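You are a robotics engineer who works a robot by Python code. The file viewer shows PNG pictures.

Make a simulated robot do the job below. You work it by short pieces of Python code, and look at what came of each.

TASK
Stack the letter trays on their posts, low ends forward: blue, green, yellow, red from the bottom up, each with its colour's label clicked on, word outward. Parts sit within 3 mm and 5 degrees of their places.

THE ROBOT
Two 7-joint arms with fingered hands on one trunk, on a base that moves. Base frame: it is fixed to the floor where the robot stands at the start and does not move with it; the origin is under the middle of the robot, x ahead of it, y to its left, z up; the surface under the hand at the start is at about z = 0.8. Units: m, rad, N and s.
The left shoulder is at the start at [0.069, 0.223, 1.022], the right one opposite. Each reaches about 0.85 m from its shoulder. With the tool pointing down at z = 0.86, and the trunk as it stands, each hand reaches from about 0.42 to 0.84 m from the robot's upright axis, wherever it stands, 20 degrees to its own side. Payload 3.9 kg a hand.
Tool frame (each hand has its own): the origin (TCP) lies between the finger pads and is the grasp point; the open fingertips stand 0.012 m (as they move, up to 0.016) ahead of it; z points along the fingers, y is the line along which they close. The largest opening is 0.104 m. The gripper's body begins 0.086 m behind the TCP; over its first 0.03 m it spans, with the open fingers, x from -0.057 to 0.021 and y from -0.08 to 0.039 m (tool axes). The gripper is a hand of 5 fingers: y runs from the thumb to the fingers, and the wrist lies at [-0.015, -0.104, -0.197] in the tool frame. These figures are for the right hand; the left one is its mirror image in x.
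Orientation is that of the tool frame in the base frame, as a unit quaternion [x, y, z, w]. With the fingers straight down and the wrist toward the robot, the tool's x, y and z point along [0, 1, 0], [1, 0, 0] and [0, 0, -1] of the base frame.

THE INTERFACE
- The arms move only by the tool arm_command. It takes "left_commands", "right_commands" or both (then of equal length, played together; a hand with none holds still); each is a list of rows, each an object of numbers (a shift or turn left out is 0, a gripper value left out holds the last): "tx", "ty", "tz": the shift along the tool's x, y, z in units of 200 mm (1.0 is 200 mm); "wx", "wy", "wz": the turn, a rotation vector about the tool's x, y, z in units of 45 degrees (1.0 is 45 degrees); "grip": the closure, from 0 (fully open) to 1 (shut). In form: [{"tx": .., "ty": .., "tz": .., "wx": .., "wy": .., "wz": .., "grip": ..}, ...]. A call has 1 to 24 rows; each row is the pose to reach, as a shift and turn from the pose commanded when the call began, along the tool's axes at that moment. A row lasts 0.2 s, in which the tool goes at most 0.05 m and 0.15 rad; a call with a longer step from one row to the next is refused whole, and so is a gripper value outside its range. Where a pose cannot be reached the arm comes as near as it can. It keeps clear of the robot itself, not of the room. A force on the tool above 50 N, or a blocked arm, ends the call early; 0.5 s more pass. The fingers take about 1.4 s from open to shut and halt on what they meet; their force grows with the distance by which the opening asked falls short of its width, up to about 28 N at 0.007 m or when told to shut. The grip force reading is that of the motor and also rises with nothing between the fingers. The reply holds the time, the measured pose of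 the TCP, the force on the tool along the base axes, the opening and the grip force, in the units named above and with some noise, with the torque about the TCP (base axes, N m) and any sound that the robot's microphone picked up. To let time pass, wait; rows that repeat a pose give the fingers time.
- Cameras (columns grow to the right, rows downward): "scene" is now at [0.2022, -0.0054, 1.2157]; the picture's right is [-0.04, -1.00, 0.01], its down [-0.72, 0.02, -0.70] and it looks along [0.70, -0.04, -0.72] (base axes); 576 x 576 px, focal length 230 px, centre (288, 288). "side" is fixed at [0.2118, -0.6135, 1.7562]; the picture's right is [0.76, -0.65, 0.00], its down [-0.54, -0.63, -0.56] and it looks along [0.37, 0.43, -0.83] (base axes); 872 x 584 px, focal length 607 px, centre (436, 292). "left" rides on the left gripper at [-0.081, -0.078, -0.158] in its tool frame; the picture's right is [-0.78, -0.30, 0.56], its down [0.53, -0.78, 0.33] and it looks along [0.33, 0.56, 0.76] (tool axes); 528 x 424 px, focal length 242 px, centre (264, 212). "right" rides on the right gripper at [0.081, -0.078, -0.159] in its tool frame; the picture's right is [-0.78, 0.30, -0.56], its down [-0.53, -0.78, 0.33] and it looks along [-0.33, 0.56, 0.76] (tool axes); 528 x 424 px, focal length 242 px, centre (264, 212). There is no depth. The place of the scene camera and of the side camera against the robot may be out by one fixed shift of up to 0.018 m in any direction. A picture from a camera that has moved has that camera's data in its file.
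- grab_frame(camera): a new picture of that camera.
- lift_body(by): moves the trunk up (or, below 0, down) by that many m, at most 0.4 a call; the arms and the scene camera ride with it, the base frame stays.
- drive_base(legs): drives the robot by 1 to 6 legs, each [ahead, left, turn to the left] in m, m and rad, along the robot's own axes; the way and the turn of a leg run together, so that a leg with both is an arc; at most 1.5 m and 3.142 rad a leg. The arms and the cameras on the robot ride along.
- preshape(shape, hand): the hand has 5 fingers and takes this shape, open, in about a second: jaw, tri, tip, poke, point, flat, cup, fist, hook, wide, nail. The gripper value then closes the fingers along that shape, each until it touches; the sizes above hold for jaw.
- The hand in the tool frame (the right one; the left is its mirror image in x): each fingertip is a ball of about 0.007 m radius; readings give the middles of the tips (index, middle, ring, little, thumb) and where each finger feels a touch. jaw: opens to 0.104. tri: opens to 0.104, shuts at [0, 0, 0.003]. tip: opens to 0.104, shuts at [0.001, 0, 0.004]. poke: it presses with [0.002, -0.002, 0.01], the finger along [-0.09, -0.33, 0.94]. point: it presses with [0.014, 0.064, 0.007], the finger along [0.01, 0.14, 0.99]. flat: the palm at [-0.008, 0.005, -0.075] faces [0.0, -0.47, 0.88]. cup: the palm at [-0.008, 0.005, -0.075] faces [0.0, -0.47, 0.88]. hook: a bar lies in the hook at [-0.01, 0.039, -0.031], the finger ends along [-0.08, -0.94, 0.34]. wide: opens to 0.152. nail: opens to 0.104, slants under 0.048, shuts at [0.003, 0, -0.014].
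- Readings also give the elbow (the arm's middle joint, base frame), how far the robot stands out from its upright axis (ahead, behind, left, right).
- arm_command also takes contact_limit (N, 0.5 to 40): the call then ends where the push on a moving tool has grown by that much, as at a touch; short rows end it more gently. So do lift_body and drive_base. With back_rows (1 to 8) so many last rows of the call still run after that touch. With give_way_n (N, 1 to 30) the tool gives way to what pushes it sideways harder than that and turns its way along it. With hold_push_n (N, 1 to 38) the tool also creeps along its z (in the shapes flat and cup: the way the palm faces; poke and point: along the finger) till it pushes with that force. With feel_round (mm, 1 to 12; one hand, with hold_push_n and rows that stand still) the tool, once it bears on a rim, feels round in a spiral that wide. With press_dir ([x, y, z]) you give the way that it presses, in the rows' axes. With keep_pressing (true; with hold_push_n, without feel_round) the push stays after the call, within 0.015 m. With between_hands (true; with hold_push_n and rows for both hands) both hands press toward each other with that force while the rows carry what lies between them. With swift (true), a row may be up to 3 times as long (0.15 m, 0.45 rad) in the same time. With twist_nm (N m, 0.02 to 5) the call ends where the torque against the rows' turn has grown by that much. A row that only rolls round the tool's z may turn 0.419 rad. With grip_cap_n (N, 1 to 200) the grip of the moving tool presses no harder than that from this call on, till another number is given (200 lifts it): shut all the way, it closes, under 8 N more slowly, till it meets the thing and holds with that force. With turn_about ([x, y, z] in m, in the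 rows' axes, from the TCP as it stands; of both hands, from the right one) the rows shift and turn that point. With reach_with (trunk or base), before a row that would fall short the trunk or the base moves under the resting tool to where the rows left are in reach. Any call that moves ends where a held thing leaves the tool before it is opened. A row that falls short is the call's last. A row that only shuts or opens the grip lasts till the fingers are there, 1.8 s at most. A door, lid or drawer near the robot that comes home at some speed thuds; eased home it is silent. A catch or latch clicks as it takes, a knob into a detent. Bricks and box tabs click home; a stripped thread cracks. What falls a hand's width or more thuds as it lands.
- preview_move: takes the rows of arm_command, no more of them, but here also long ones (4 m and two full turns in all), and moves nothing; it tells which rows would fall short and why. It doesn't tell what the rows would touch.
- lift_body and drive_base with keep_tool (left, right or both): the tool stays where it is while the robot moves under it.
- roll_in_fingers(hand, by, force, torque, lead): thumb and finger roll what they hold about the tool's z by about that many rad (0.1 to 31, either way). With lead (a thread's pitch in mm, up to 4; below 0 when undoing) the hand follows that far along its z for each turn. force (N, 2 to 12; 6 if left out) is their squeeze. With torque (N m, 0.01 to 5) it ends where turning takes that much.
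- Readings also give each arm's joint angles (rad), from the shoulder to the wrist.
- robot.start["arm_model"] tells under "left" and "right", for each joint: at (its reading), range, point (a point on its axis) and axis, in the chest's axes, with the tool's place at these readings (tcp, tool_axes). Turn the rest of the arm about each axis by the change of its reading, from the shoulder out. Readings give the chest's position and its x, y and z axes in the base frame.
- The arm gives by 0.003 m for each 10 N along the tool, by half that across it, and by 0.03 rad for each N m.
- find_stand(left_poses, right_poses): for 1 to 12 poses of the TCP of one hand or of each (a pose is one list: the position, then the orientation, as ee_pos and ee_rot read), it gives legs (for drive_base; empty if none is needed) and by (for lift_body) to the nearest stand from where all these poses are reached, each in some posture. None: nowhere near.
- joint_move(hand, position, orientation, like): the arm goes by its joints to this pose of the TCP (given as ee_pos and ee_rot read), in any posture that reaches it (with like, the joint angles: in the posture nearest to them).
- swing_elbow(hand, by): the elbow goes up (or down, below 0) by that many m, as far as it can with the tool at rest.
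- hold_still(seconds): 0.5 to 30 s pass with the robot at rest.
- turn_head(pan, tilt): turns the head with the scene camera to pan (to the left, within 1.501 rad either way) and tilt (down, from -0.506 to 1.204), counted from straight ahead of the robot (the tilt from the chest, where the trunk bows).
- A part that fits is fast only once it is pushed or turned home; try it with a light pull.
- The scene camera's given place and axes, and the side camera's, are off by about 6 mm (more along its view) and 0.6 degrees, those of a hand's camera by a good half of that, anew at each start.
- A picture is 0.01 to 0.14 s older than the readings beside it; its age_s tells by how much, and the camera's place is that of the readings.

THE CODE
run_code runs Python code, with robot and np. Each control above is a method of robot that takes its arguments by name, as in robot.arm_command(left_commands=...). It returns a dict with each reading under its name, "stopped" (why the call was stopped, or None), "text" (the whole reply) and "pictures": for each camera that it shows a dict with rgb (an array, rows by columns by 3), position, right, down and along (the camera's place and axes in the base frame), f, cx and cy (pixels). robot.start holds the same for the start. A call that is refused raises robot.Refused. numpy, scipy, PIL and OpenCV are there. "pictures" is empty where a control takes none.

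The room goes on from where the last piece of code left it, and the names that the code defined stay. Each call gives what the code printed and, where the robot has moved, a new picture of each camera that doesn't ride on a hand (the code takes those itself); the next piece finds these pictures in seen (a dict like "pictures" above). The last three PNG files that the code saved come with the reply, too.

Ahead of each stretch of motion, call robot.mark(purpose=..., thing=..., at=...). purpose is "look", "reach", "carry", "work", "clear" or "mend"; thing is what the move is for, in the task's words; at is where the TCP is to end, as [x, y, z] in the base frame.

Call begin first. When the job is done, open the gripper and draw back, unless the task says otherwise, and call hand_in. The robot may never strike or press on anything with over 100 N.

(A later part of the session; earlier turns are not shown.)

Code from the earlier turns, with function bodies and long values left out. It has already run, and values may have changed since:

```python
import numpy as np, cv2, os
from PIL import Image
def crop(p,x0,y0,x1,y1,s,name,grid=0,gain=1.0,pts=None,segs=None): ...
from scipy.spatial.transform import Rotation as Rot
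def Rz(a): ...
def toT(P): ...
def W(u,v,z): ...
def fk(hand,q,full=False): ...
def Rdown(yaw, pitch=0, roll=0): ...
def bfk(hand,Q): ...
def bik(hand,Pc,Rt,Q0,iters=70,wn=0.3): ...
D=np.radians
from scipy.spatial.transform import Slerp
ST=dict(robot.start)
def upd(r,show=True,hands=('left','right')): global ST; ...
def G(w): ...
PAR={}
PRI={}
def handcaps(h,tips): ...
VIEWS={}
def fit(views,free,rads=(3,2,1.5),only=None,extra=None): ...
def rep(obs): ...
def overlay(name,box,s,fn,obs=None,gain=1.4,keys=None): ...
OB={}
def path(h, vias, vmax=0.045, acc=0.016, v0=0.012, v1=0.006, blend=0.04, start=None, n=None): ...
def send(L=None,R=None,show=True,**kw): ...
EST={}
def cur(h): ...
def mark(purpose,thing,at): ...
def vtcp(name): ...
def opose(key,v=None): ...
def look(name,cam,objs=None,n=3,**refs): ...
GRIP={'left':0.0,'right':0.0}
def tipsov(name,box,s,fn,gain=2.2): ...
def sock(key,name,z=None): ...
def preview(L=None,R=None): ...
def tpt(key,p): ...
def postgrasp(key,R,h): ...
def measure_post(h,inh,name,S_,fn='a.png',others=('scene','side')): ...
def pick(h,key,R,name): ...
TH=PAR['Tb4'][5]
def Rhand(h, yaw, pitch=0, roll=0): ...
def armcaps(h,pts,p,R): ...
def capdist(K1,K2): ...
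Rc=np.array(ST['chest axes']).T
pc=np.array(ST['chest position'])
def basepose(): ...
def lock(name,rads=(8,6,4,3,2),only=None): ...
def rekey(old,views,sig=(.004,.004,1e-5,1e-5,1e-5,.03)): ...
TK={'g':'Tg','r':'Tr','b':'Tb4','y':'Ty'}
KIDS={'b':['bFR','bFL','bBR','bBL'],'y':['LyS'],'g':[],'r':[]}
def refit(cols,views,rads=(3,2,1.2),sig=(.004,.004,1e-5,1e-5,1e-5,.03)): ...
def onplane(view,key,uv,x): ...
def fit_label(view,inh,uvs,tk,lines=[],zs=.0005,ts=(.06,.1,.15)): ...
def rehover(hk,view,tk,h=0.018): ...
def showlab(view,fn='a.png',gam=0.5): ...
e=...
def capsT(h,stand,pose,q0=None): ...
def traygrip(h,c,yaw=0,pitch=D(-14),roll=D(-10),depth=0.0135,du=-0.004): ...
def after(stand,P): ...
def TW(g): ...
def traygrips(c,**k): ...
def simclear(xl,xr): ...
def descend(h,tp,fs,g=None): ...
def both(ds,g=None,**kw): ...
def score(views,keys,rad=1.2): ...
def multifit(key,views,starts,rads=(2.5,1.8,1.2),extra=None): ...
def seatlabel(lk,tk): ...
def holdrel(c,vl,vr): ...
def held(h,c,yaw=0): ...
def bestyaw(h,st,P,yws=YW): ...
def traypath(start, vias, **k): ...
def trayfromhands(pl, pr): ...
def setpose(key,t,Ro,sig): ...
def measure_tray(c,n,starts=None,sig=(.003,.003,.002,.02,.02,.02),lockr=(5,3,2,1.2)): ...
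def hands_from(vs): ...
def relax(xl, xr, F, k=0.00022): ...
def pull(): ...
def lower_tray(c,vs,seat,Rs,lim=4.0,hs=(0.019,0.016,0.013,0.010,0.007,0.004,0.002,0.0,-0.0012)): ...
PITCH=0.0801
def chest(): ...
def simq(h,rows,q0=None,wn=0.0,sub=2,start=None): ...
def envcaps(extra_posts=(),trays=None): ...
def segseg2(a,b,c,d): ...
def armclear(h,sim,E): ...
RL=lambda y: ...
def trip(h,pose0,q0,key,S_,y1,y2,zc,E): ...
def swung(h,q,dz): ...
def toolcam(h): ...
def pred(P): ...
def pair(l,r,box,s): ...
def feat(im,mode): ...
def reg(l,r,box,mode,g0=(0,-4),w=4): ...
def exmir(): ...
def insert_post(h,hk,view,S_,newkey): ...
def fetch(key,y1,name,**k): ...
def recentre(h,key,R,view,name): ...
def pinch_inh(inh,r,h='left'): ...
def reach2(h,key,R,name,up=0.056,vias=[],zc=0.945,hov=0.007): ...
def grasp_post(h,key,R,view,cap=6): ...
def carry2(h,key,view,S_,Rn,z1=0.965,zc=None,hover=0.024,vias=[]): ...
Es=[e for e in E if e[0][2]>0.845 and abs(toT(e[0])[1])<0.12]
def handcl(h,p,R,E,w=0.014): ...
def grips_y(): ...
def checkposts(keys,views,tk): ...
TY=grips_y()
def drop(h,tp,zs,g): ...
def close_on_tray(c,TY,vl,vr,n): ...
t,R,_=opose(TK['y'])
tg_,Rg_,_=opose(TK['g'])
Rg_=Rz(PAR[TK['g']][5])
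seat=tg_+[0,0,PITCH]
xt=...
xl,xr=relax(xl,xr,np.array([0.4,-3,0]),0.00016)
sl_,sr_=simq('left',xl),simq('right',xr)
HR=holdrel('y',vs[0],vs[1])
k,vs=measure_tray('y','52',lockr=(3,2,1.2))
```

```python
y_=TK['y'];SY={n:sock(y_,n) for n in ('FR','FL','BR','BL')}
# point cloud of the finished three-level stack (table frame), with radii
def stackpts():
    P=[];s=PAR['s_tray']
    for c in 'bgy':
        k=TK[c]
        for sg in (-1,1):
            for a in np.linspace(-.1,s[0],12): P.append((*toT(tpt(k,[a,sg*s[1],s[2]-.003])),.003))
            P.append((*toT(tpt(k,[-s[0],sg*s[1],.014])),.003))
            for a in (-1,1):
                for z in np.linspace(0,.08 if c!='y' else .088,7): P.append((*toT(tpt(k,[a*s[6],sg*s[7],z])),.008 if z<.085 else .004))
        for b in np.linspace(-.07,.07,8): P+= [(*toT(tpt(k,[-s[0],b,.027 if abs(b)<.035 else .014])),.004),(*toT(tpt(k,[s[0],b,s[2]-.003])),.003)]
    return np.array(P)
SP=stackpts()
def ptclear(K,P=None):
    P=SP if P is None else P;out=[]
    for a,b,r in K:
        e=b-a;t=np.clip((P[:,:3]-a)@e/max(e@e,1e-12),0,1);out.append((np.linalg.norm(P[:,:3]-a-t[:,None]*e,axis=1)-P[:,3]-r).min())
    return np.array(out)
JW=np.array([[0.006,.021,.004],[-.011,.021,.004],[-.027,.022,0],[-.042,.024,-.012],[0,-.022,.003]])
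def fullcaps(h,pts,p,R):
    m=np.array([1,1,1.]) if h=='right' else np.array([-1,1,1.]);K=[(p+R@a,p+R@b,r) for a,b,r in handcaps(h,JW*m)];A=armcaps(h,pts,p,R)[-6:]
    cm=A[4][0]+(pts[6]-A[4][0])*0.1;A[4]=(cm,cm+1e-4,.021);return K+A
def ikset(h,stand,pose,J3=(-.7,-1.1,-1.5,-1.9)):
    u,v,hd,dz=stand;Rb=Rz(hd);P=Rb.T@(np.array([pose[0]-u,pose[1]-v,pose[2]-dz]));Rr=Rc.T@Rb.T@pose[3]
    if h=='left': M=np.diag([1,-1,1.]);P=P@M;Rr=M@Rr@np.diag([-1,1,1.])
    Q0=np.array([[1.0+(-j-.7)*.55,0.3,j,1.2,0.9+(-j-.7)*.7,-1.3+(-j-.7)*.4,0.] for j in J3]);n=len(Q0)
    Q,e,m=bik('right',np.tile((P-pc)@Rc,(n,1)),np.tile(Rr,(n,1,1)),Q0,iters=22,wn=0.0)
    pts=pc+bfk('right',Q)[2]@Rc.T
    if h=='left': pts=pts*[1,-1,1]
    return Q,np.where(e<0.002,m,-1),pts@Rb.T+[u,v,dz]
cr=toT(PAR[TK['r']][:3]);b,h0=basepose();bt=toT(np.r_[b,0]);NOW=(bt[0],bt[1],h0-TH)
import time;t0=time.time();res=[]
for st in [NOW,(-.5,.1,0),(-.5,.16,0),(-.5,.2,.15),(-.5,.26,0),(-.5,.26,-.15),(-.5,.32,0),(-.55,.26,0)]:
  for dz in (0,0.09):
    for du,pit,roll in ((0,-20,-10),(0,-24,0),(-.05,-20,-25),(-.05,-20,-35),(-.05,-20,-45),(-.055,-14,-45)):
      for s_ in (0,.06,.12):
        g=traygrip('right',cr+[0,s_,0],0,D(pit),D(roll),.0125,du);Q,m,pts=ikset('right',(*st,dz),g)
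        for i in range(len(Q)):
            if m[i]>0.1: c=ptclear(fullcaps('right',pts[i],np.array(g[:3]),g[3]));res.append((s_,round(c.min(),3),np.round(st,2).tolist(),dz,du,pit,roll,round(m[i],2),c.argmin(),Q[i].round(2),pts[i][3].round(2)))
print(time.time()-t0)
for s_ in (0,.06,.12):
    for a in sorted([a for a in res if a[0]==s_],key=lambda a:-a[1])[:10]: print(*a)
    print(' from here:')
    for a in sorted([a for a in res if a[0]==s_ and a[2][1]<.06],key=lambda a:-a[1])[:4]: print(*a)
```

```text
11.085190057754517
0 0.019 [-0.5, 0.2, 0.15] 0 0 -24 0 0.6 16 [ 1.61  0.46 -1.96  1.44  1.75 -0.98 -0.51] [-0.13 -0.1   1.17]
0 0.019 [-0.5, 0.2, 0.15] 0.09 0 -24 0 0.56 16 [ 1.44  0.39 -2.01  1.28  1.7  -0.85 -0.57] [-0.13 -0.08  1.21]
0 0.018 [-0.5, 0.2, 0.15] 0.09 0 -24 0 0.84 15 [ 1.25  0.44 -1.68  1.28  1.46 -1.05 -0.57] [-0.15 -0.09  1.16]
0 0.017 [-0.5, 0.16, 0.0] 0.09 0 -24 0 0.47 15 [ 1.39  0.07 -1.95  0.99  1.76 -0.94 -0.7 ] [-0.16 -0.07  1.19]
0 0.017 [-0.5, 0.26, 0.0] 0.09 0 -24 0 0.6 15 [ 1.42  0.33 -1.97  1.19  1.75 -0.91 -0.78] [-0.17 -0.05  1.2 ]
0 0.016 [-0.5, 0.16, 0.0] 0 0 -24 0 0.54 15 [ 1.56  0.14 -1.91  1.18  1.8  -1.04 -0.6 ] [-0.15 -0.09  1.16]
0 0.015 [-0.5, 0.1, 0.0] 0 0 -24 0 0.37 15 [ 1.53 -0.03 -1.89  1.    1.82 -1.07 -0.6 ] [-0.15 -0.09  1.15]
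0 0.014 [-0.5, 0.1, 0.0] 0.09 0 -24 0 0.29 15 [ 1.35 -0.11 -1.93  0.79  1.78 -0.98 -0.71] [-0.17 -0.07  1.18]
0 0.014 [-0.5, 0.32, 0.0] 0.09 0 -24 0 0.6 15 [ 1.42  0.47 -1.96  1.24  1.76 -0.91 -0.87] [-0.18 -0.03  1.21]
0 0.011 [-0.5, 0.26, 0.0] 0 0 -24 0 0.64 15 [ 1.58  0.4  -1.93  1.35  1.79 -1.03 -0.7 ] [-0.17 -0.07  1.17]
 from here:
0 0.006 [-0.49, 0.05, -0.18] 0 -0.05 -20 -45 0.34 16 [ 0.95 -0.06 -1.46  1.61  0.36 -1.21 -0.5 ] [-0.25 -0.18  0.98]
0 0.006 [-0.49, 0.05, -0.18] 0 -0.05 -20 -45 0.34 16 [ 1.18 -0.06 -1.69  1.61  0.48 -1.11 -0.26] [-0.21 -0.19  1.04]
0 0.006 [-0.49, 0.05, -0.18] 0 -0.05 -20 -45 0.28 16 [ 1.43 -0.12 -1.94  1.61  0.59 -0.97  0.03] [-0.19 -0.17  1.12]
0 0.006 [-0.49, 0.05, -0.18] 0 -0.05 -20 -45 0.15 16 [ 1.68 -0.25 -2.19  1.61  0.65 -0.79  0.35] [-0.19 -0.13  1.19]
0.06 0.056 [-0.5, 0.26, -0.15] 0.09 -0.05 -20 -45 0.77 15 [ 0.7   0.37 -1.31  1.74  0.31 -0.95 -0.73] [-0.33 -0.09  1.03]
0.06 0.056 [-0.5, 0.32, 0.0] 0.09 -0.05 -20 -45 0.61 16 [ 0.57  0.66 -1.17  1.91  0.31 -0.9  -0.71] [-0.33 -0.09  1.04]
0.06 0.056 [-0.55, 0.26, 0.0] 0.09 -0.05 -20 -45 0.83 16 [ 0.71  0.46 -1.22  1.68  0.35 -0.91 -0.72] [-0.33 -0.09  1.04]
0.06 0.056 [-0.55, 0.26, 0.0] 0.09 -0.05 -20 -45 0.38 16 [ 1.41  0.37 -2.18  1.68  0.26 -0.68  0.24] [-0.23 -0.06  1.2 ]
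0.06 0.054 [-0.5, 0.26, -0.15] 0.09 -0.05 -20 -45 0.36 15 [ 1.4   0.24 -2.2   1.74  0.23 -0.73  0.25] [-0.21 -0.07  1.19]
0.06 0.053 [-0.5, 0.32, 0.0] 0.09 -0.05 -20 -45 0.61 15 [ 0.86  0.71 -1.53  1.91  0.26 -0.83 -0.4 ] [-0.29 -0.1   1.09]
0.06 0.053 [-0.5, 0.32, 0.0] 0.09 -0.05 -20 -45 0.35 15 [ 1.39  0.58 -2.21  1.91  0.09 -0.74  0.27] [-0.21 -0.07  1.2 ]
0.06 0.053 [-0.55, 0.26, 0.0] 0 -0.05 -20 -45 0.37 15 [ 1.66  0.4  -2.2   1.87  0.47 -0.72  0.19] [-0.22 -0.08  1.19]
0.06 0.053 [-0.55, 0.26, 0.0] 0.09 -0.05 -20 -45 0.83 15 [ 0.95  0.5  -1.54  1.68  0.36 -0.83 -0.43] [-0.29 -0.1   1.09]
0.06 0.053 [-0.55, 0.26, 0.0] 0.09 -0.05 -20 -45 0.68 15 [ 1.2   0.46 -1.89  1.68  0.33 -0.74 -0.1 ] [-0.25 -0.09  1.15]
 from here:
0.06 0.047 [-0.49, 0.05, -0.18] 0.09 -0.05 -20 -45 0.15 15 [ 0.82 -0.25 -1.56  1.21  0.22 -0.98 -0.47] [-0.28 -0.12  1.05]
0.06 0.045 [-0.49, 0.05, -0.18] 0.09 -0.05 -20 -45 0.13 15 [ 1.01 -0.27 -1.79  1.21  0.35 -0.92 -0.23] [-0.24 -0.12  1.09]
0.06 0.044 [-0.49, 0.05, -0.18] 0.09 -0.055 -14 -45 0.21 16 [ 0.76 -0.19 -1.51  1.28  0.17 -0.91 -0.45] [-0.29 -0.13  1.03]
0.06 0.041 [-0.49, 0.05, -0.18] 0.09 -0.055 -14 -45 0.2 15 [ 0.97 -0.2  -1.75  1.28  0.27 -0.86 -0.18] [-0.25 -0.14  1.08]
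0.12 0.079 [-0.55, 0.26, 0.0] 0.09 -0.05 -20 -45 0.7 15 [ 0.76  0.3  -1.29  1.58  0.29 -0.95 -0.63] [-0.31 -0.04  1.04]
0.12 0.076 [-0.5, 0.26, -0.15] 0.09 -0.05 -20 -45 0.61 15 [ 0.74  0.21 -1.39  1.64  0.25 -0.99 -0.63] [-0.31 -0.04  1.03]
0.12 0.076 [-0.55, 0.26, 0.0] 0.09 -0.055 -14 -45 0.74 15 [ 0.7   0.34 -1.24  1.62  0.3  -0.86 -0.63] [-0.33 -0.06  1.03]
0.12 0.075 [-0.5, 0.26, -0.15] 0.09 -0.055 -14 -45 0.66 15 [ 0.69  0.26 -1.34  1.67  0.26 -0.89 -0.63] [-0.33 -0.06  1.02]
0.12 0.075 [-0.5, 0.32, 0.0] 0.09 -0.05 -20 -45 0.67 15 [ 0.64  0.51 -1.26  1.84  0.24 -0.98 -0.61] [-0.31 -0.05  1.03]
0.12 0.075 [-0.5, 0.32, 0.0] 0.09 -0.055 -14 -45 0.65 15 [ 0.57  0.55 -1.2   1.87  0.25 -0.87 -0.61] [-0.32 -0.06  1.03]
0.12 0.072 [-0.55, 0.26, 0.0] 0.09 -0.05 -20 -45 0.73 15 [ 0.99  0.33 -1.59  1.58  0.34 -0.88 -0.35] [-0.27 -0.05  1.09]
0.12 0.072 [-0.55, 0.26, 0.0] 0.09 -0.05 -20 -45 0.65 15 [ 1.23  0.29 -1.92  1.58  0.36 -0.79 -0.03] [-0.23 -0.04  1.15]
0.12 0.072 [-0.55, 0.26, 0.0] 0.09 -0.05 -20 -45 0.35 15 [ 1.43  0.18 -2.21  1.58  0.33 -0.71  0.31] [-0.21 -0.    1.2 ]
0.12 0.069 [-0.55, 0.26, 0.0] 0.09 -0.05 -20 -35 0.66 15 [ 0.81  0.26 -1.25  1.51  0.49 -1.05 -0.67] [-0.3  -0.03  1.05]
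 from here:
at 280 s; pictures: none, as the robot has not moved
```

```python
top=np.array([-.0025,0,1.0543])
def fb(h,c,pitch,roll=0,dv=0.05):
    R=Rhand(h,0,pitch,roll);q=[-.1166,-dv,.011] if h=='right' else [.1166,dv,.021]
    return (*(np.array(c)+q-R@[0,0,.0035]),R)
print('front/back from here')
for dz in (0,.09):
  for pit in (0,8,16):
    o=[]
    for c in (cr,cr+[0,0,.27],top+[0,0,.03],top):
        g=fb('right',c,D(pit));Q,m,pts=ikset('right',(*NOW,dz),g);i=2
        o.append([(float(round(m[i],2)),float(round(ptclear(fullcaps('right',pts[i],np.array(g[:3]),g[3])[-6:]).min(),3))) for i in (1,2)])
        if c is cr: e=(pts[2][3].round(2),Q[2].round(2))
    print(dz,pit,o,e)
print('side grasp after drawing aside')
res=[]
for st in [(-.5,.2,0),(-.5,.24,0),(-.5,.28,0),(-.53,.24,0),(-.53,.28,0),(-.5,.28,-.1),(-.5,.24,.15),(-.53,.28,.1)]:
  for dz in (0,0.09):
    for s_ in (.08,.12):
      for pit,roll,du in ((-18,-10,-.004),(-18,-18,-.015)):
        g=traygrip('right',cr+[0,s_,0],0,D(pit),D(roll),.0125,du);Q,m,pts=ikset('right',(*st,dz),g,(-1.4,-1.8))
        c=[ptclear(fullcaps('right',pts[i],np.array(g[:3]),g[3])).min() for i in range(2)]
        gl=traygrip('left',cr+[0,s_,0],0,D(-12),D(-5));Ql,ml,pl_=ikset('left',(*st,dz),gl,(-1.4,))
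        mt=[ikset(h,(*st,dz),traygrip(h,top+[0,0,.03],0,D(p_),D(r_)),(-1.5,))[1][0] for h,p_,r_ in (('right',pit,roll),('left',-12,-5))]
        res.append((round(c[0],3),round(c[1],3),st,dz,s_,roll,'mR',m.round(2),'mL',ml.round(2),'elbL',pl_[0][3].round(2),'top',np.round(mt,2),pts[0][3].round(2)))
for a in sorted(res,key=lambda a:-a[0])[:24]: print(*a)
```

```text
front/back from here
0 0 [[(0.16, 0.063), (0.14, 0.052)], [(0.04, 0.093), (0.15, 0.179)], [(0.09, 0.165), (0.34, 0.165)], [(-1.0, 0.163), (-1.0, 0.178)]] (array([-0.21, -0.12,  1.07]), array([ 1.24, -0.26, -1.78,  1.55,  0.58, -1.55,  1.73]))
0 8 [[(0.17, 0.074), (0.13, 0.052)], [(0.11, 0.129), (0.14, 0.18)], [(-1.0, 0.184), (-1.0, 0.204)], [(-1.0, 0.165), (-1.0, 0.179)]] (array([-0.21, -0.12,  1.06]), array([ 1.21, -0.27, -1.83,  1.59,  0.42, -1.61,  1.8 ]))
0 16 [[(0.18, 0.091), (0.13, 0.049)], [(0.11, 0.14), (0.12, 0.181)], [(-1.0, 0.186), (-1.0, 0.202)], [(-1.0, 0.165), (-1.0, 0.175)]] (array([-0.22, -0.12,  1.03]), array([ 1.13, -0.27, -1.86,  1.62,  0.2 , -1.68,  1.8 ]))
0.09 0 [[(0.17, 0.063), (0.14, 0.063)], [(0.09, 0.113), (0.13, 0.179)], [(-1.0, 0.194), (-1.0, 0.198)], [(-1.0, 0.161), (-1.0, 0.161)]] (array([-0.24, -0.12,  1.1 ]), array([ 1.02, -0.26, -1.84,  1.36,  0.38, -1.41,  1.69]))
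0.09 8 [[(0.19, 0.078), (0.15, 0.078)], [(0.06, 0.107), (0.12, 0.18)], [(-1.0, 0.193), (-1.0, 0.193)], [(-1.0, 0.154), (-1.0, 0.154)]] (array([-0.26, -0.12,  1.07]), array([ 0.94, -0.25, -1.85,  1.39,  0.16, -1.47,  1.72]))
0.09 16 [[(0.2, 0.094), (0.16, 0.094)], [(0.05, 0.107), (0.09, 0.181)], [(-1.0, 0.18), (-1.0, 0.18)], [(-1.0, 0.137), (-1.0, 0.137)]] (array([-0.27, -0.12,  1.06]), array([ 0.88, -0.25, -1.89,  1.4 , -0.03, -1.52,  1.77]))
side grasp after drawing aside
0.018 0.032 (-0.53, 0.28, 0) 0.09 0.12 -18 mR [0.67 0.57] mL [0.97] elbL [-0.25  0.66  1.14] top [0.64 0.04] [-0.21 -0.01  1.14]
0.016 0.029 (-0.53, 0.24, 0) 0.09 0.12 -18 mR [0.56 0.5 ] mL [0.98] elbL [-0.26  0.64  1.14] top [0.66 0.22] [-0.21 -0.01  1.14]
0.015 0.03 (-0.5, 0.28, -0.1) 0.09 0.12 -18 mR [0.59 0.53] mL [1.06] elbL [-0.22  0.7   1.15] top [0.64 0.3 ] [-0.21 -0.01  1.14]
0.013 0.027 (-0.53, 0.28, 0) 0.09 0.12 -10 mR [0.59 0.57] mL [0.97] elbL [-0.25  0.66  1.14] top [0.51 0.04] [-0.21  0.01  1.14]
0.012 0.025 (-0.53, 0.24, 0) 0.09 0.12 -10 mR [0.48 0.46] mL [0.98] elbL [-0.26  0.64  1.14] top [0.54 0.22] [-0.21  0.01  1.14]
0.011 0.03 (-0.53, 0.28, 0.1) 0.09 0.12 -18 mR [0.8  0.53] mL [0.81] elbL [-0.27  0.64  1.14] top [ 0.65 -1.  ] [-0.19 -0.02  1.15]
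0.01 0.025 (-0.5, 0.28, -0.1) 0.09 0.12 -10 mR [0.52 0.48] mL [1.06] elbL [-0.22  0.7   1.15] top [0.51 0.3 ] [-0.2   0.01  1.14]
0.007 0.028 (-0.5, 0.28, 0) 0.09 0.12 -18 mR [0.71 0.52] mL [1.04] elbL [-0.24  0.68  1.14] top [0.65 0.14] [-0.19 -0.02  1.14]
0.006 0.026 (-0.53, 0.28, 0.1) 0.09 0.12 -10 mR [0.74 0.64] mL [0.81] elbL [-0.27  0.64  1.14] top [ 0.52 -1.  ] [-0.19 -0.    1.15]
0.004 0.025 (-0.5, 0.24, 0) 0.09 0.12 -18 mR [0.6  0.52] mL [1.03] elbL [-0.25  0.66  1.15] top [0.68 0.29] [-0.18 -0.03  1.14]
0.003 0.023 (-0.5, 0.2, 0) 0.09 0.12 -18 mR [0.48 0.42] mL [1.] elbL [-0.26  0.64  1.15] top [0.7  0.42] [-0.18 -0.03  1.14]
0.003 0.025 (-0.5, 0.28, 0) 0.09 0.12 -10 mR [0.65 0.61] mL [1.04] elbL [-0.24  0.68  1.14] top [0.52 0.14] [-0.18 -0.01  1.14]
0.002 0.015 (-0.53, 0.28, 0) 0 0.12 -18 mR [0.72 0.63] mL [0.87] elbL [-0.25  0.68  1.09] top [ 0.44 -1.  ] [-0.2  -0.03  1.1 ]
0.0 0.019 (-0.5, 0.2, 0) 0.09 0.12 -10 mR [0.42 0.39] mL [1.] elbL [-0.26  0.64  1.15] top [0.58 0.42] [-0.18 -0.01  1.14]
0.0 0.022 (-0.5, 0.24, 0) 0.09 0.12 -10 mR [0.54 0.5 ] mL [1.03] elbL [-0.25  0.66  1.15] top [0.55 0.29] [-0.18 -0.01  1.14]
-0.001 0.009 (-0.53, 0.28, 0) 0.09 0.08 -18 mR [0.77 0.57] mL [0.89] elbL [-0.24  0.64  1.14] top [0.64 0.04] [-0.22 -0.04  1.15]
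-0.001 0.013 (-0.5, 0.28, -0.1) 0 0.12 -18 mR [0.64 0.59] mL [0.9] elbL [-0.22  0.71  1.1 ] top [0.45 0.25] [-0.2  -0.03  1.1 ]
-0.002 0.012 (-0.53, 0.24, 0) 0 0.12 -18 mR [0.61 0.57] mL [0.85] elbL [-0.26  0.66  1.09] top [0.47 0.15] [-0.19 -0.03  1.1 ]
-0.004 0.007 (-0.5, 0.28, -0.1) 0.09 0.08 -18 mR [0.69 0.55] mL [1.07] elbL [-0.21  0.67  1.15] top [0.64 0.3 ] [-0.22 -0.05  1.14]
-0.004 0.027 (-0.5, 0.24, 0.15) 0.09 0.12 -10 mR [0.74 0.58] mL [0.89] elbL [-0.27  0.64  1.14] top [0.56 0.06] [-0.15 -0.02  1.15]
-0.004 0.027 (-0.5, 0.24, 0.15) 0.09 0.12 -18 mR [0.79 0.48] mL [0.89] elbL [-0.27  0.64  1.14] top [0.68 0.06] [-0.15 -0.04  1.15]
-0.005 0.007 (-0.53, 0.24, 0) 0.09 0.08 -18 mR [0.67 0.57] mL [0.97] elbL [-0.25  0.62  1.14] top [0.66 0.22] [-0.21 -0.05  1.14]
-0.006 0.008 (-0.53, 0.28, 0.1) 0.09 0.08 -18 mR [0.91 0.53] mL [0.73] elbL [-0.26  0.62  1.13] top [ 0.65 -1.  ] [-0.2  -0.05  1.15]
-0.007 0.012 (-0.53, 0.28, 0.1) 0 0.12 -18 mR [0.86 0.6 ] mL [0.83] elbL [-0.26  0.67  1.09] top [ 0.43 -1.  ] [-0.18 -0.04  1.1 ]
at 280 s; pictures: none, as the robot has not moved
```

```python
def simT(h,stand,poses,q0,sub=3):
    u,v,hd,dz=stand;Rb=Rz(hd);q=np.array(q0,float);p0,R0=fk(h,q);out=[]
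    for ps in poses:
        p=Rc.T@(Rb.T@(np.array(ps[:3])-[u,v,dz])-pc);R=Rc.T@Rb.T@ps[3];sl=Slerp([0,1],Rot.from_matrix([R0,R]))
        n=max(1,int(max(np.linalg.norm(p-p0)/0.05,Rot.from_matrix(R0.T@R).magnitude()/0.2)))
        for f in np.arange(1,n+1)/n: Q,e,m=bik(h,(p0+(p-p0)*f)[None],sl(f).as_matrix()[None],q[None],iters=4,wn=0);q=Q[0]
        pts=(pc+bfk(h,q[None])[2][0]@Rc.T)@Rb.T+[u,v,dz];out.append((q,m[0] if e[0]<.002 else -e[0]*10,pts,np.array(ps[:3]),ps[3]));p0,R0=p,R
    return out
def torso(st,pts,p,R,h):
    # least horizontal distance of forearm, wrist and camera from the chest's upright axis
    c=np.array(st[:2])+Rz(st[2])[:2,0]*pc[0];K=fullcaps(h,pts,p,R)[-4:]
    return min(np.linalg.norm((a+(b-a)*t)[:2]-c)-r for a,b,r in K for t in np.linspace(0,1,6))
qR0,qL0=ST['right_joint angles'],ST['left_joint angles']
C4=(cr+[0,0,.27],cr,cr+[0,0,.135],cr+[0,0,.275],top+[0,.12,.035],top+[0,0,.03],top)
t0=time.time()
for st in [(*NOW,0),(*NOW,.09),(-.54,.08,-.1,0),(-.54,.08,-.1,.09),(-.55,.12,-.05,0),(-.55,.12,-.05,.09),(-.58,.1,0,0),(-.58,.1,0,.09),(-.56,.16,0,0)]:
  for pit in (0,10):
    sr=simT('right',st,[fb('right',c,D(pit)) for c in C4],qR0);sl_=simT('left',st,[fb('left',c,D(5),dv=.045) for c in C4],qL0)
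    cl=min(ptclear(fullcaps('right',*a[2:])).min() for a in sr[:4]);hh=min(capdist(fullcaps('right',*a[2:]),fullcaps('left',*b_[2:])[-9:]) for a,b_ in ((sr[1],sl_[1]),(sr[6],sl_[6])))
    print(np.round(st,2),pit,'mR',np.round([a[1] for a in sr],2),'mL %.2f'%min(a[1] for a in sl_),'stack %.3f hands %.3f torso %.2f'%(cl,hh,min(torso(st,*a[2:],'right') for a in sr)),sr[1][0].round(2),sr[6][0].round(2),'elbL %.2f'%max(a[2][3][1] for a in sl_))
print(time.time()-t0)
```

```text
[-0.49  0.05 -0.18  0.  ] 0 mR [0.14 0.07 0.12 0.14 0.3  0.34 0.3 ] mL 0.45 stack 0.033 hands 0.109 torso 0.24 [ 1.47 -0.33 -1.96  1.55  0.8  -1.39  1.92] [ 1.78  0.5  -1.43  2.21  1.18 -1.63  1.5 ] elbL 0.52
[-0.49  0.05 -0.18  0.  ] 10 mR [0.12 0.06 0.1  0.12 0.2  0.21 0.18] mL 0.45 stack 0.035 hands 0.124 torso 0.20 [ 1.41 -0.35 -2.01  1.6   0.58 -1.52  2.01] [ 1.71  0.51 -1.41  2.34  0.96 -1.7   1.57] elbL 0.52
[-0.49  0.05 -0.18  0.09] 0 mR [0.13 0.07 0.12 0.13 0.3  0.27 0.26] mL 0.53 stack 0.033 hands 0.111 torso 0.24 [ 1.2  -0.33 -2.03  1.36  0.57 -1.32  1.87] [ 1.57  0.51 -1.55  2.25  0.9  -1.58  1.55] elbL 0.51
[-0.49  0.05 -0.18  0.09] 10 mR [0.11 0.08 0.11 0.11 0.17 0.15 0.16] mL 0.53 stack 0.035 hands 0.124 torso 0.20 [ 1.13 -0.33 -2.06  1.4   0.34 -1.44  1.95] [ 1.48  0.51 -1.56  2.36  0.64 -1.66  1.6 ] elbL 0.51
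[-0.54  0.08 -0.1   0.  ] 0 mR [0.31 0.26 0.3  0.31 0.35 0.41 0.37] mL 0.58 stack 0.033 hands 0.098 torso 0.29 [ 1.44 -0.14 -1.91  1.56  0.75 -1.37  1.82] [ 1.77  0.67 -1.45  2.14  1.17 -1.56  1.36] elbL 0.50
[-0.54  0.08 -0.1   0.  ] 10 mR [0.25 0.26 0.29 0.25 0.26 0.27 0.24] mL 0.58 stack 0.035 hands 0.122 torso 0.25 [ 1.38 -0.15 -1.94  1.62  0.51 -1.49  1.92] [ 1.69  0.69 -1.41  2.27  0.94 -1.6   1.44] elbL 0.50
[-0.54  0.08 -0.1   0.09] 0 mR [0.31 0.25 0.3  0.31 0.36 0.34 0.33] mL 0.61 stack 0.033 hands 0.099 torso 0.28 [ 1.2  -0.15 -1.94  1.37  0.54 -1.28  1.79] [ 1.56  0.68 -1.54  2.18  0.91 -1.49  1.42] elbL 0.50
[-0.54  0.08 -0.1   0.09] 10 mR [0.23 0.25 0.3  0.23 0.26 0.21 0.22] mL 0.61 stack 0.035 hands 0.124 torso 0.25 [ 1.13 -0.15 -1.96  1.42  0.29 -1.39  1.88] [ 1.46  0.7  -1.52  2.29  0.65 -1.54  1.48] elbL 0.50
[-0.55  0.12 -0.05  0.  ] 0 mR [0.33 0.44 0.46 0.33 0.35 0.38 0.34] mL 0.34 stack 0.033 hands 0.099 torso 0.30 [ 1.43  0.04 -1.88  1.68  0.69 -1.39  1.81] [ 1.76  0.85 -1.44  2.17  1.18 -1.52  1.26] elbL 0.50
[-0.55  0.12 -0.05  0.  ] 10 mR [0.23 0.43 0.35 0.24 0.28 0.24 0.21] mL 0.34 stack 0.035 hands 0.123 torso 0.27 [ 1.37  0.03 -1.91  1.75  0.46 -1.5   1.9 ] [ 1.67  0.88 -1.39  2.31  0.95 -1.54  1.34] elbL 0.50
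[-0.55  0.12 -0.05  0.09] 0 mR [0.33 0.42 0.47 0.33 0.38 0.3  0.3 ] mL 0.38 stack 0.033 hands 0.098 torso 0.30 [ 1.2   0.02 -1.91  1.5   0.49 -1.3   1.78] [ 1.54  0.86 -1.51  2.21  0.92 -1.43  1.33] elbL 0.50
[-0.55  0.12 -0.05  0.09] 10 mR [0.22 0.43 0.39 0.22 0.29 0.18 0.19] mL 0.38 stack 0.035 hands 0.123 torso 0.27 [ 1.12  0.02 -1.92  1.55  0.23 -1.4   1.87] [ 1.44  0.9  -1.48  2.33  0.66 -1.46  1.41] elbL 0.50
[-0.58  0.1   0.    0.  ] 0 mR [0.35 0.43 0.47 0.35 0.37 0.45 0.42] mL 0.19 stack 0.033 hands 0.079 torso 0.33 [ 1.42  0.03 -1.86  1.57  0.72 -1.35  1.76] [ 1.76  0.81 -1.46  2.09  1.16 -1.52  1.27] elbL 0.46
[-0.58  0.1   0.    0.  ] 10 mR [0.27 0.43 0.39 0.27 0.3  0.31 0.28] mL 0.19 stack 0.035 hands 0.101 torso 0.30 [ 1.36  0.03 -1.87  1.64  0.47 -1.46  1.86] [ 1.68  0.85 -1.41  2.23  0.93 -1.54  1.35] elbL 0.46
[-0.58  0.1   0.    0.09] 0 mR [0.37 0.4  0.46 0.37 0.41 0.38 0.38] mL 0.25 stack 0.033 hands 0.078 torso 0.32 [ 1.2   0.   -1.87  1.38  0.52 -1.25  1.74] [ 1.55  0.83 -1.52  2.13  0.92 -1.43  1.34] elbL 0.46
[-0.58  0.1   0.    0.09] 10 mR [0.27 0.41 0.44 0.27 0.32 0.26 0.26] mL 0.25 stack 0.035 hands 0.102 torso 0.29 [ 1.13  0.01 -1.88  1.43  0.26 -1.35  1.83] [ 1.45  0.86 -1.49  2.25  0.66 -1.46  1.42] elbL 0.46
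[-0.56  0.16  0.    0.  ] 0 mR [0.32 0.61 0.45 0.32 0.37 0.36 0.33] mL -0.03 stack 0.033 hands 0.084 torso 0.31 [ 1.41  0.22 -1.86  1.79  0.65 -1.4   1.79] [ 1.75  1.02 -1.43  2.18  1.19 -1.48  1.16] elbL 0.50
[-0.56  0.16  0.    0.  ] 10 mR [0.23 0.5  0.35 0.23 0.31 0.22 0.19] mL -0.03 stack 0.035 hands 0.103 torso 0.27 [ 1.34  0.21 -1.88  1.86  0.4  -1.51  1.87] [ 1.65  1.08 -1.37  2.32  0.98 -1.46  1.24] elbL 0.50
5.64533543586731
at 280 s; pictures: none, as the robot has not moved
```

```python
(pl,Rl),(pr,Rr)=cur('left'),cur('right');mark('clear','yellow tray',pr+[0,0,0.06])
r=both([(0,0,0)],G(0.026),show=False)
(pl,Rl),(pr,Rr)=cur('left'),cur('right')
y1=25;pg=postgrasp('P5',RL(y1),'left');mark('reach','post',pg)
xl=path('left',[(pl+[0,0,0.06],Rl,None),(W(.08,.2,1.05),None,None),(np.r_[pg[:2],0.965],RL(y1),None),(pg+[0,0,0.068],None,None)],v0=0.008,blend=0.035)
PARK=W(-.06,-.31,1.04)
xr=path('right',[(pr+[0,0,0.06],Rr,None),(PARK,Rz(TH)@Rdown(D(25)),None)],v0=0.008,blend=0.03,n=len(xl)-1)
n=max(len(xl),len(xr));xl+=[xl[-1]]*(n-len(xl));xr+=[xr[-1]]*(n-len(xr))
E=envcaps();print(n,preview(L=[a[:2] for a in xl],R=[a[:2] for a in xr])[:25],armclear('left',simq('left',xl),E).min(0),armclear('right',simq('right',xr),E).min(0))
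tipc=lambda x,E:[float(round(min(segseg2(a[0]+a[1]@[0,-.022,.004],a[0]+a[1]@[0,.022,.004],c_,d_)-s_-0.008 for c_,d_,s_ in E),3)) for a in x]
print(tipc(xl,E),tipc(xr,E))
```

```text
15 every row is in reach
lef [0.2793 0.2655 0.1846 0.126  0.1441 0.1621 0.1023] [0.2869 0.2762 0.1813 0.1218 0.1366 0.1546 0.0979]
[-0.006, 0.014, 0.03, 0.034, 0.051, 0.076, 0.103, 0.13, 0.122, 0.104, 0.084, 0.076, 0.059, 0.042, 0.033] [-0.011, 0.01, 0.029, 0.032, 0.043, 0.062, 0.084, 0.108, 0.133, 0.156, 0.175, 0.19, 0.2, 0.206, 0.206]
at 281 s; pictures: scene, side
```

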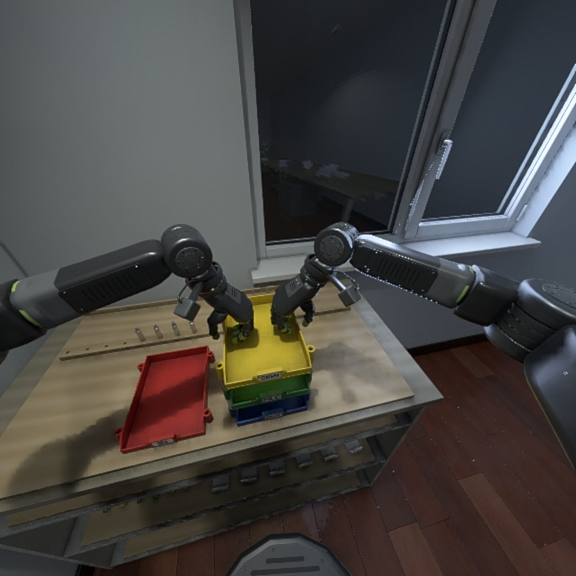

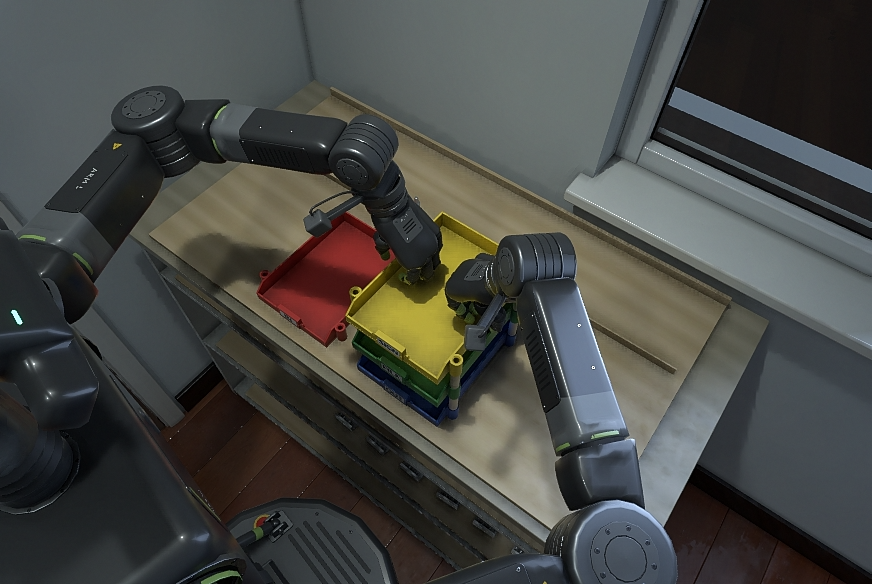

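```python
r=send(L=xl,R=xr)
r=upd(robot.preshape(shape='tip',hand='left'),False);EST.clear();GRIP['left']=0.0
look('l53','left',n=3);look('r53','right',n=3);look('side53','side',n=4);look('scene53','scene',n=4)
static=[k for k in OB if k not in (TK['y'],'LyS')]
for v in ('l53','r53','scene53'): obs=lock(v,(4,2,1.2),only=static);rep(obs)
refit('y',['r53','side53','scene53'],rads=(1.5,1.2),sig=(.002,.002,.001,.005,.005,.02));seatlabel('LyS',TK['y'])
refit('gb',['r53','side53','scene53'],rads=(1.2,1.2),sig=(.001,.001,.0002,.001,.001,.01))
for c in 'bgy': print(c,toT(PAR[TK[c]][:3]),PAR[TK[c]][3:]-[0,0,TH])
lock('l53',(2,1.2));EST['left']=vtcp('l53');R1=RL(25);p=cur('left')[0]
r=send(L=[(np.r_[pg[:2],pg[2]+0.007+f*(p[2]-pg[2]-0.007)],R1,G(0.032)) for f in (0.92,0.78,0.58,0.36,0.17,0.05,0.0)])
look('l54','left',n=3);obs=lock('l54',(4,2,1.5));rep(obs);print('off',(vtcp('l54')[0]-pg)*1000)
tipsov('l54',(200,170,400,320),5,'a.png',gain=1.5);
```

```text
t 284.7 stopped: None
  left [0.6737, 0.1562, 0.9311] T [0.2025 0.3624 0.9311] [0.78, 0.625, 0.0, 0.001] F [0.4, -0.4, 0.1] M [0.02, -0.02, 0.0] w 0.0267 gf 0.0 elbowT [-0.188  0.475  1.134] q [1.344, 0.93, -1.271, 1.023, 1.529, -0.932, -0.23]
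  right [0.5647, -0.5569, 1.0418] T [-0.0578 -0.3104  1.0418] [0.442, 0.897, -0.001, 0.002] F [-0.1, 1.1, -0.4] M [0.0, 0.02, -0.02] w 0.0263 gf 0.0 elbowT [-0.418 -0.487  1.181] q [1.546, 1.161, -1.321, 1.826, 1.566, -1.122, 0.047]
  extra {"left joints allow a turn about the tool's z of": [0.524, -2.094], "right joints allow a turn about the tool's z of": [3.142, -2.793]}
l53 326 med|r| 0.18; 
r53 320 med|r| 0.31; 
scene53 729 med|r| 0.23; 
r53 530 med|r| 0.30; side53 1400 med|r| 0.14; scene53 1095 med|r| 0.26; 
y moved [ 0.3  0.1  0.1 -1.1  1.2  0.8] sd [0.1 0.1 0.2 0.9 0.9 0.5]
r53 453 med|r| 0.30; side53 1298 med|r| 0.14; scene53 1041 med|r| 0.26; 
g moved [-0.1 -0.2 -0.  -0.6 -0.   0.8] sd [0.1 0.1 0.2 0.9 0.9 0.9]
b moved [-0.1  0.1  0.  -0.2 -0.2  0.7] sd [0.1 0.1 0.2 0.9 1.  1. ]
b [-0.0021  0.      0.8142] [-0.0002 -0.0002 -0.0016]
g [-0.0027 -0.0003  0.8941] [-0.0011 -0.001  -0.005 ]
y [-0.0032 -0.0001  0.9742] [-0.0004  0.0002 -0.0063]
t 287.5 stopped: None
  left [0.6727, 0.1549, 0.8703] T [0.2012 0.3614 0.8703] [0.78, 0.625, 0.001, 0.0] F [0.3, -0.1, -0.7] M [-0.05, 0.02, -0.04] w 0.0328 gf 0.0 elbowT [-0.183  0.47   1.11 ] q [1.258, 0.904, -1.311, 0.976, 1.569, -0.806, -0.276]
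  extra {"left joints allow a turn about the tool's z of": [0.524, -1.92]}
l54 348 med|r| 0.14; 
off [-0.8996  0.424   5.214 ]
at 288 s; pictures: scene, side, a.png
```

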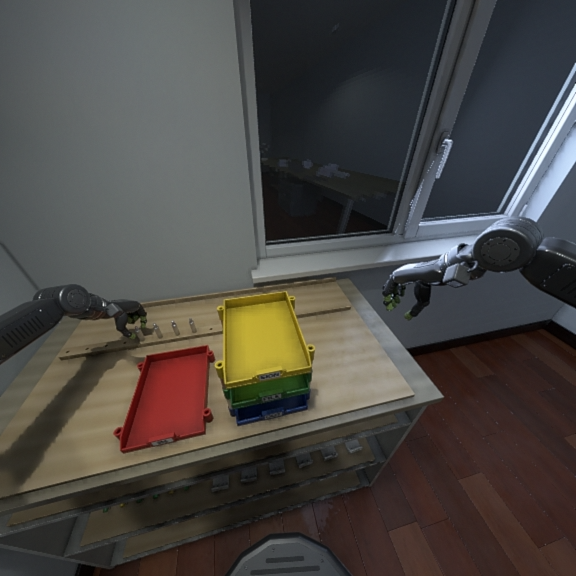

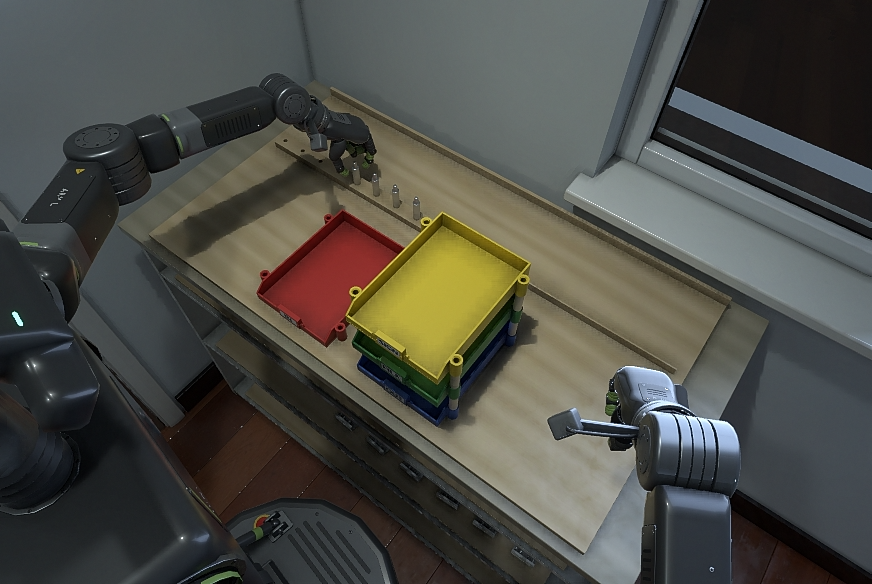

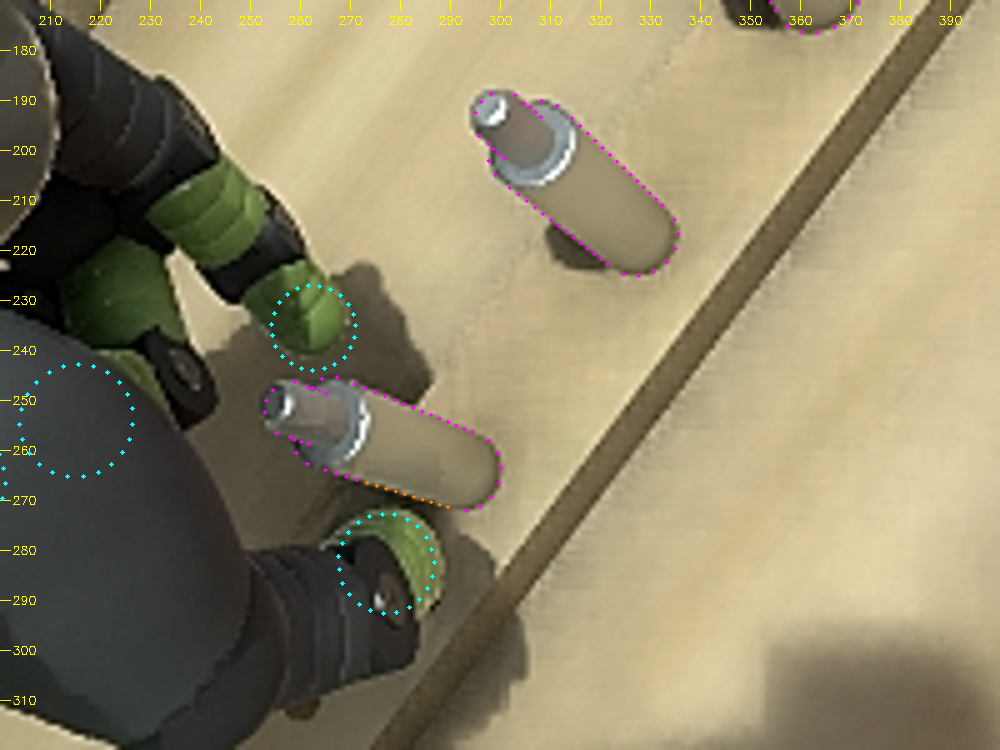

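```python
SY={n:sock(TK['y'],n) for n in ('FR','FL','BR','BL')};SP=stackpts()
ok=pick('left','P5',R1,'l54');print(ok)
if ok:
    inh,r=carry2('left','P5','l54g',SY['FR'],RL(45),z1=0.975,zc=1.094,vias=[(W(.10,.21,1.094),None,None)])
    hk=measure_post('left',pinch_inh(inh,r),'l55',SY['FR'])
```

```text
t 290.0 stopped: None
  left [0.6731, 0.1543, 0.8659] T [0.2015 0.3607 0.8659] [0.78, 0.625, 0.001, 0.0] F [0.3, 0.0, 0.3] M [-0.03, -0.03, -0.01] w 0.0094 gf 6.0 elbowT [-0.183  0.466  1.111] q [1.251, 0.897, -1.309, 0.967, 1.567, -0.799, -0.279]
  extra {'left_mean force': [-0.17, -0.11, 0.34], 'left_touch': [[-0.0004, 0.0081, 0.0044], None, None, None, [0.0009, -0.0066, 0.0033]], 'right_mean force': [-0.02, 0.12, 0.06], "left joints allow a turn about the tool's z of": [0.524, -1.92]}
[[-0.0012, 0.0117, 0.004], [0.0076, -0.0023, -0.0523], [0.0252, -0.0066, -0.0599], [0.036, -0.0086, -0.0658], [-0.0005, -0.0108, 0.0025]]
in tool [ 0.0205 -1.3031  4.5   ]
True
rows 20 arm clear 0.107 post clear 0.032 every row is in reach
t 295.2 stopped: None
  left [0.4873, -0.3524, 1.0693] T [-0.0892 -0.094   1.0693] [0.876, 0.482, -0.003, 0.001] F [0.2, -0.2, 0.2] M [-0.01, -0.01, 0.03] w 0.0096 gf 6.0 elbowT [-0.11   0.29   1.222] q [1.709, 0.311, -1.412, 1.895, 1.189, -1.361, 1.019]
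  extra {'left_touch': [[-0.001, 0.007, 0.0041], None, None, None, [0.0001, -0.0057, 0.0032]], "left joints allow a turn about the tool's z of": [2.793, -2.443]}
l55 37 med|r| 0.16; scenel55 24 med|r| 0.42; sidel55 37 med|r| 0.22; 
tip-socket [-2.5217 -2.4014 11.0008] axis [0.0754 0.0036 0.9971] sd [0.2391 0.1436 0.3794 3.8785 6.168  0.1   ] in tool [-0.163   0.6806  4.5   ] [-0.0073  1.375  37.3729]
at 295 s; pictures: scene, side, a.png
```

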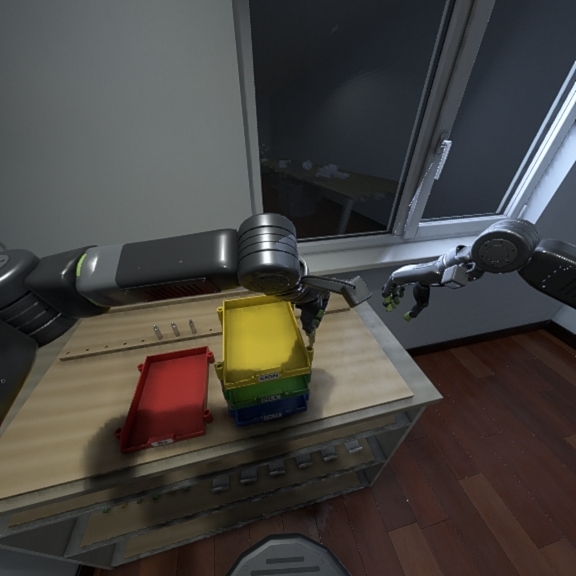

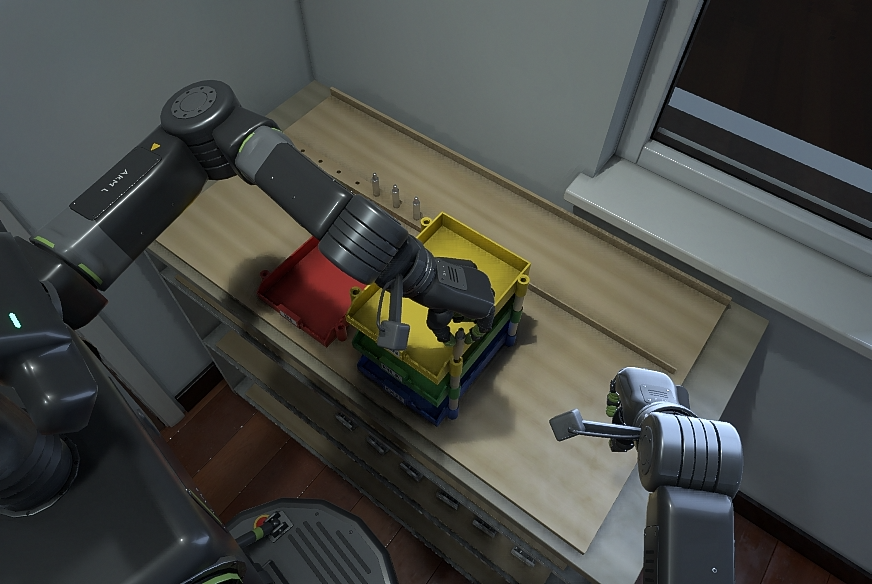

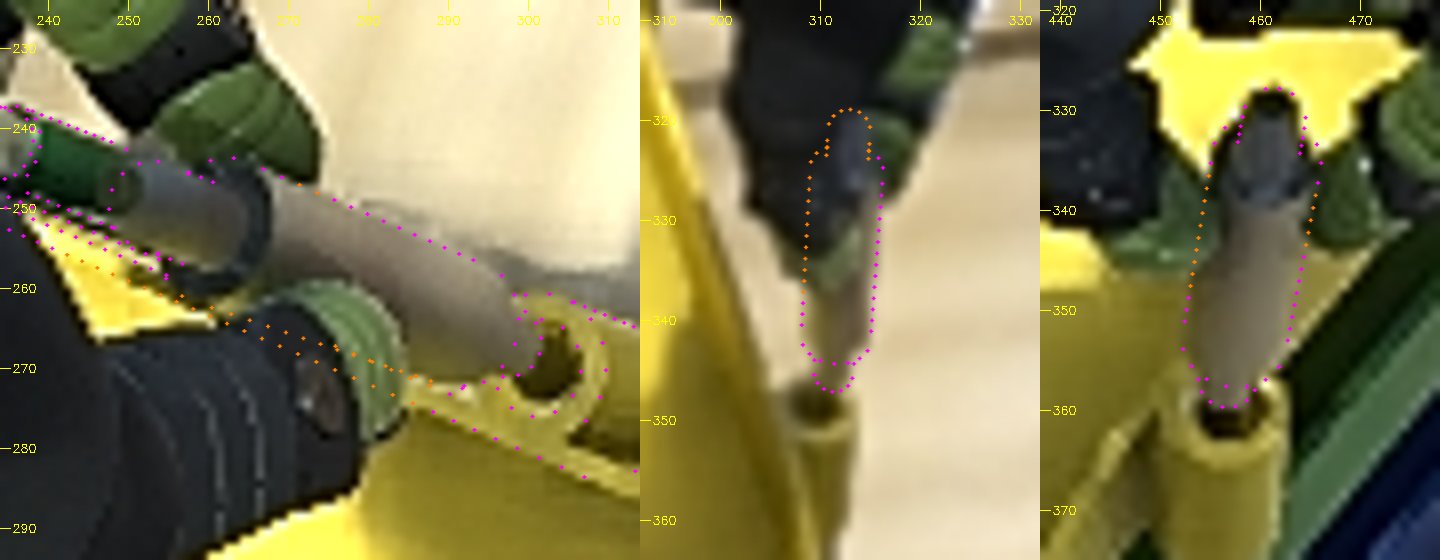

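```python
ok=insert_post('left',hk,'l55',SY['FR'],'yFR');print(ok)
if ok:
    KIDS['y'].append('yFR');ok=fetch('P6',30,'l56',vias=[(W(.11,.17,1.075),None,None)],zc=0.96);print(ok)
```

```text
t 297.7 stopped: None
  left [0.4864, -0.3484, 1.0444] T [-0.0893 -0.0899  1.0444] [0.876, 0.481, 0.033, 0.017] F [0.1, -0.4, 1.0] M [0.0, 0.01, 0.0] w 0.0097 gf 5.7 elbowT [-0.106  0.295  1.208] q [1.67, 0.33, -1.464, 1.974, 1.04, -1.344, 1.08]
  extra {'left_touch': [[-0.0022, 0.0057, 0.0048], None, None, None, [-0.0003, -0.0064, 0.0027]], "left joints allow a turn about the tool's z of": [3.491, -2.269]}
seat error [ 0.9161  2.0852 -0.4875] [ 0.1 -0.4  1. ]
True
rows 19 arm clear 0.082 tips clear 0.045
t 304.2 stopped: None
  left [0.685, 0.1026, 0.8712] T [0.202  0.3077 0.8712] [0.807, 0.59, 0.0, -0.001] F [1.1, -0.5, -0.6] M [0.01, 0.05, 0.01] w 0.0326 gf 0.1 elbowT [-0.174  0.452  1.111] q [1.279, 0.841, -1.328, 1.007, 1.55, -0.822, -0.264]
  extra {"left joints allow a turn about the tool's z of": [0.524, -1.92]}
l56 331 med|r| 0.15; 
off [ 0.9248 -0.0884  7.7661]
t 306.6 stopped: None
  left [0.6844, 0.1028, 0.8638] T [0.2014 0.308  0.8638] [0.807, 0.59, 0.0, -0.001] F [0.1, -0.4, -0.4] M [-0.04, 0.0, 0.0] w 0.0091 gf 6.1 elbowT [-0.172  0.453  1.109] q [1.264, 0.838, -1.326, 1.002, 1.55, -0.808, -0.272]
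  extra {'left_mean force': [-0.25, 0.06, 0.28], 'left_touch': [[-0.0009, 0.0087, 0.0044], None, None, None, [-0.0014, -0.0058, 0.0036]], 'right_mean force': [-0.09, -0.02, 0.14], "left joints allow a turn about the tool's z of": [0.524, -1.92]}
[[-0.0009, 0.0124, 0.004], [0.0088, -0.003, -0.0525], [0.0249, -0.0067, -0.0601], [0.0359, -0.0082, -0.066], [0.0, -0.0124, 0.0027]]
in tool [-0.1721 -1.3423  4.5   ]
True
at 307 s; pictures: scene, side, b.png, a.png
```

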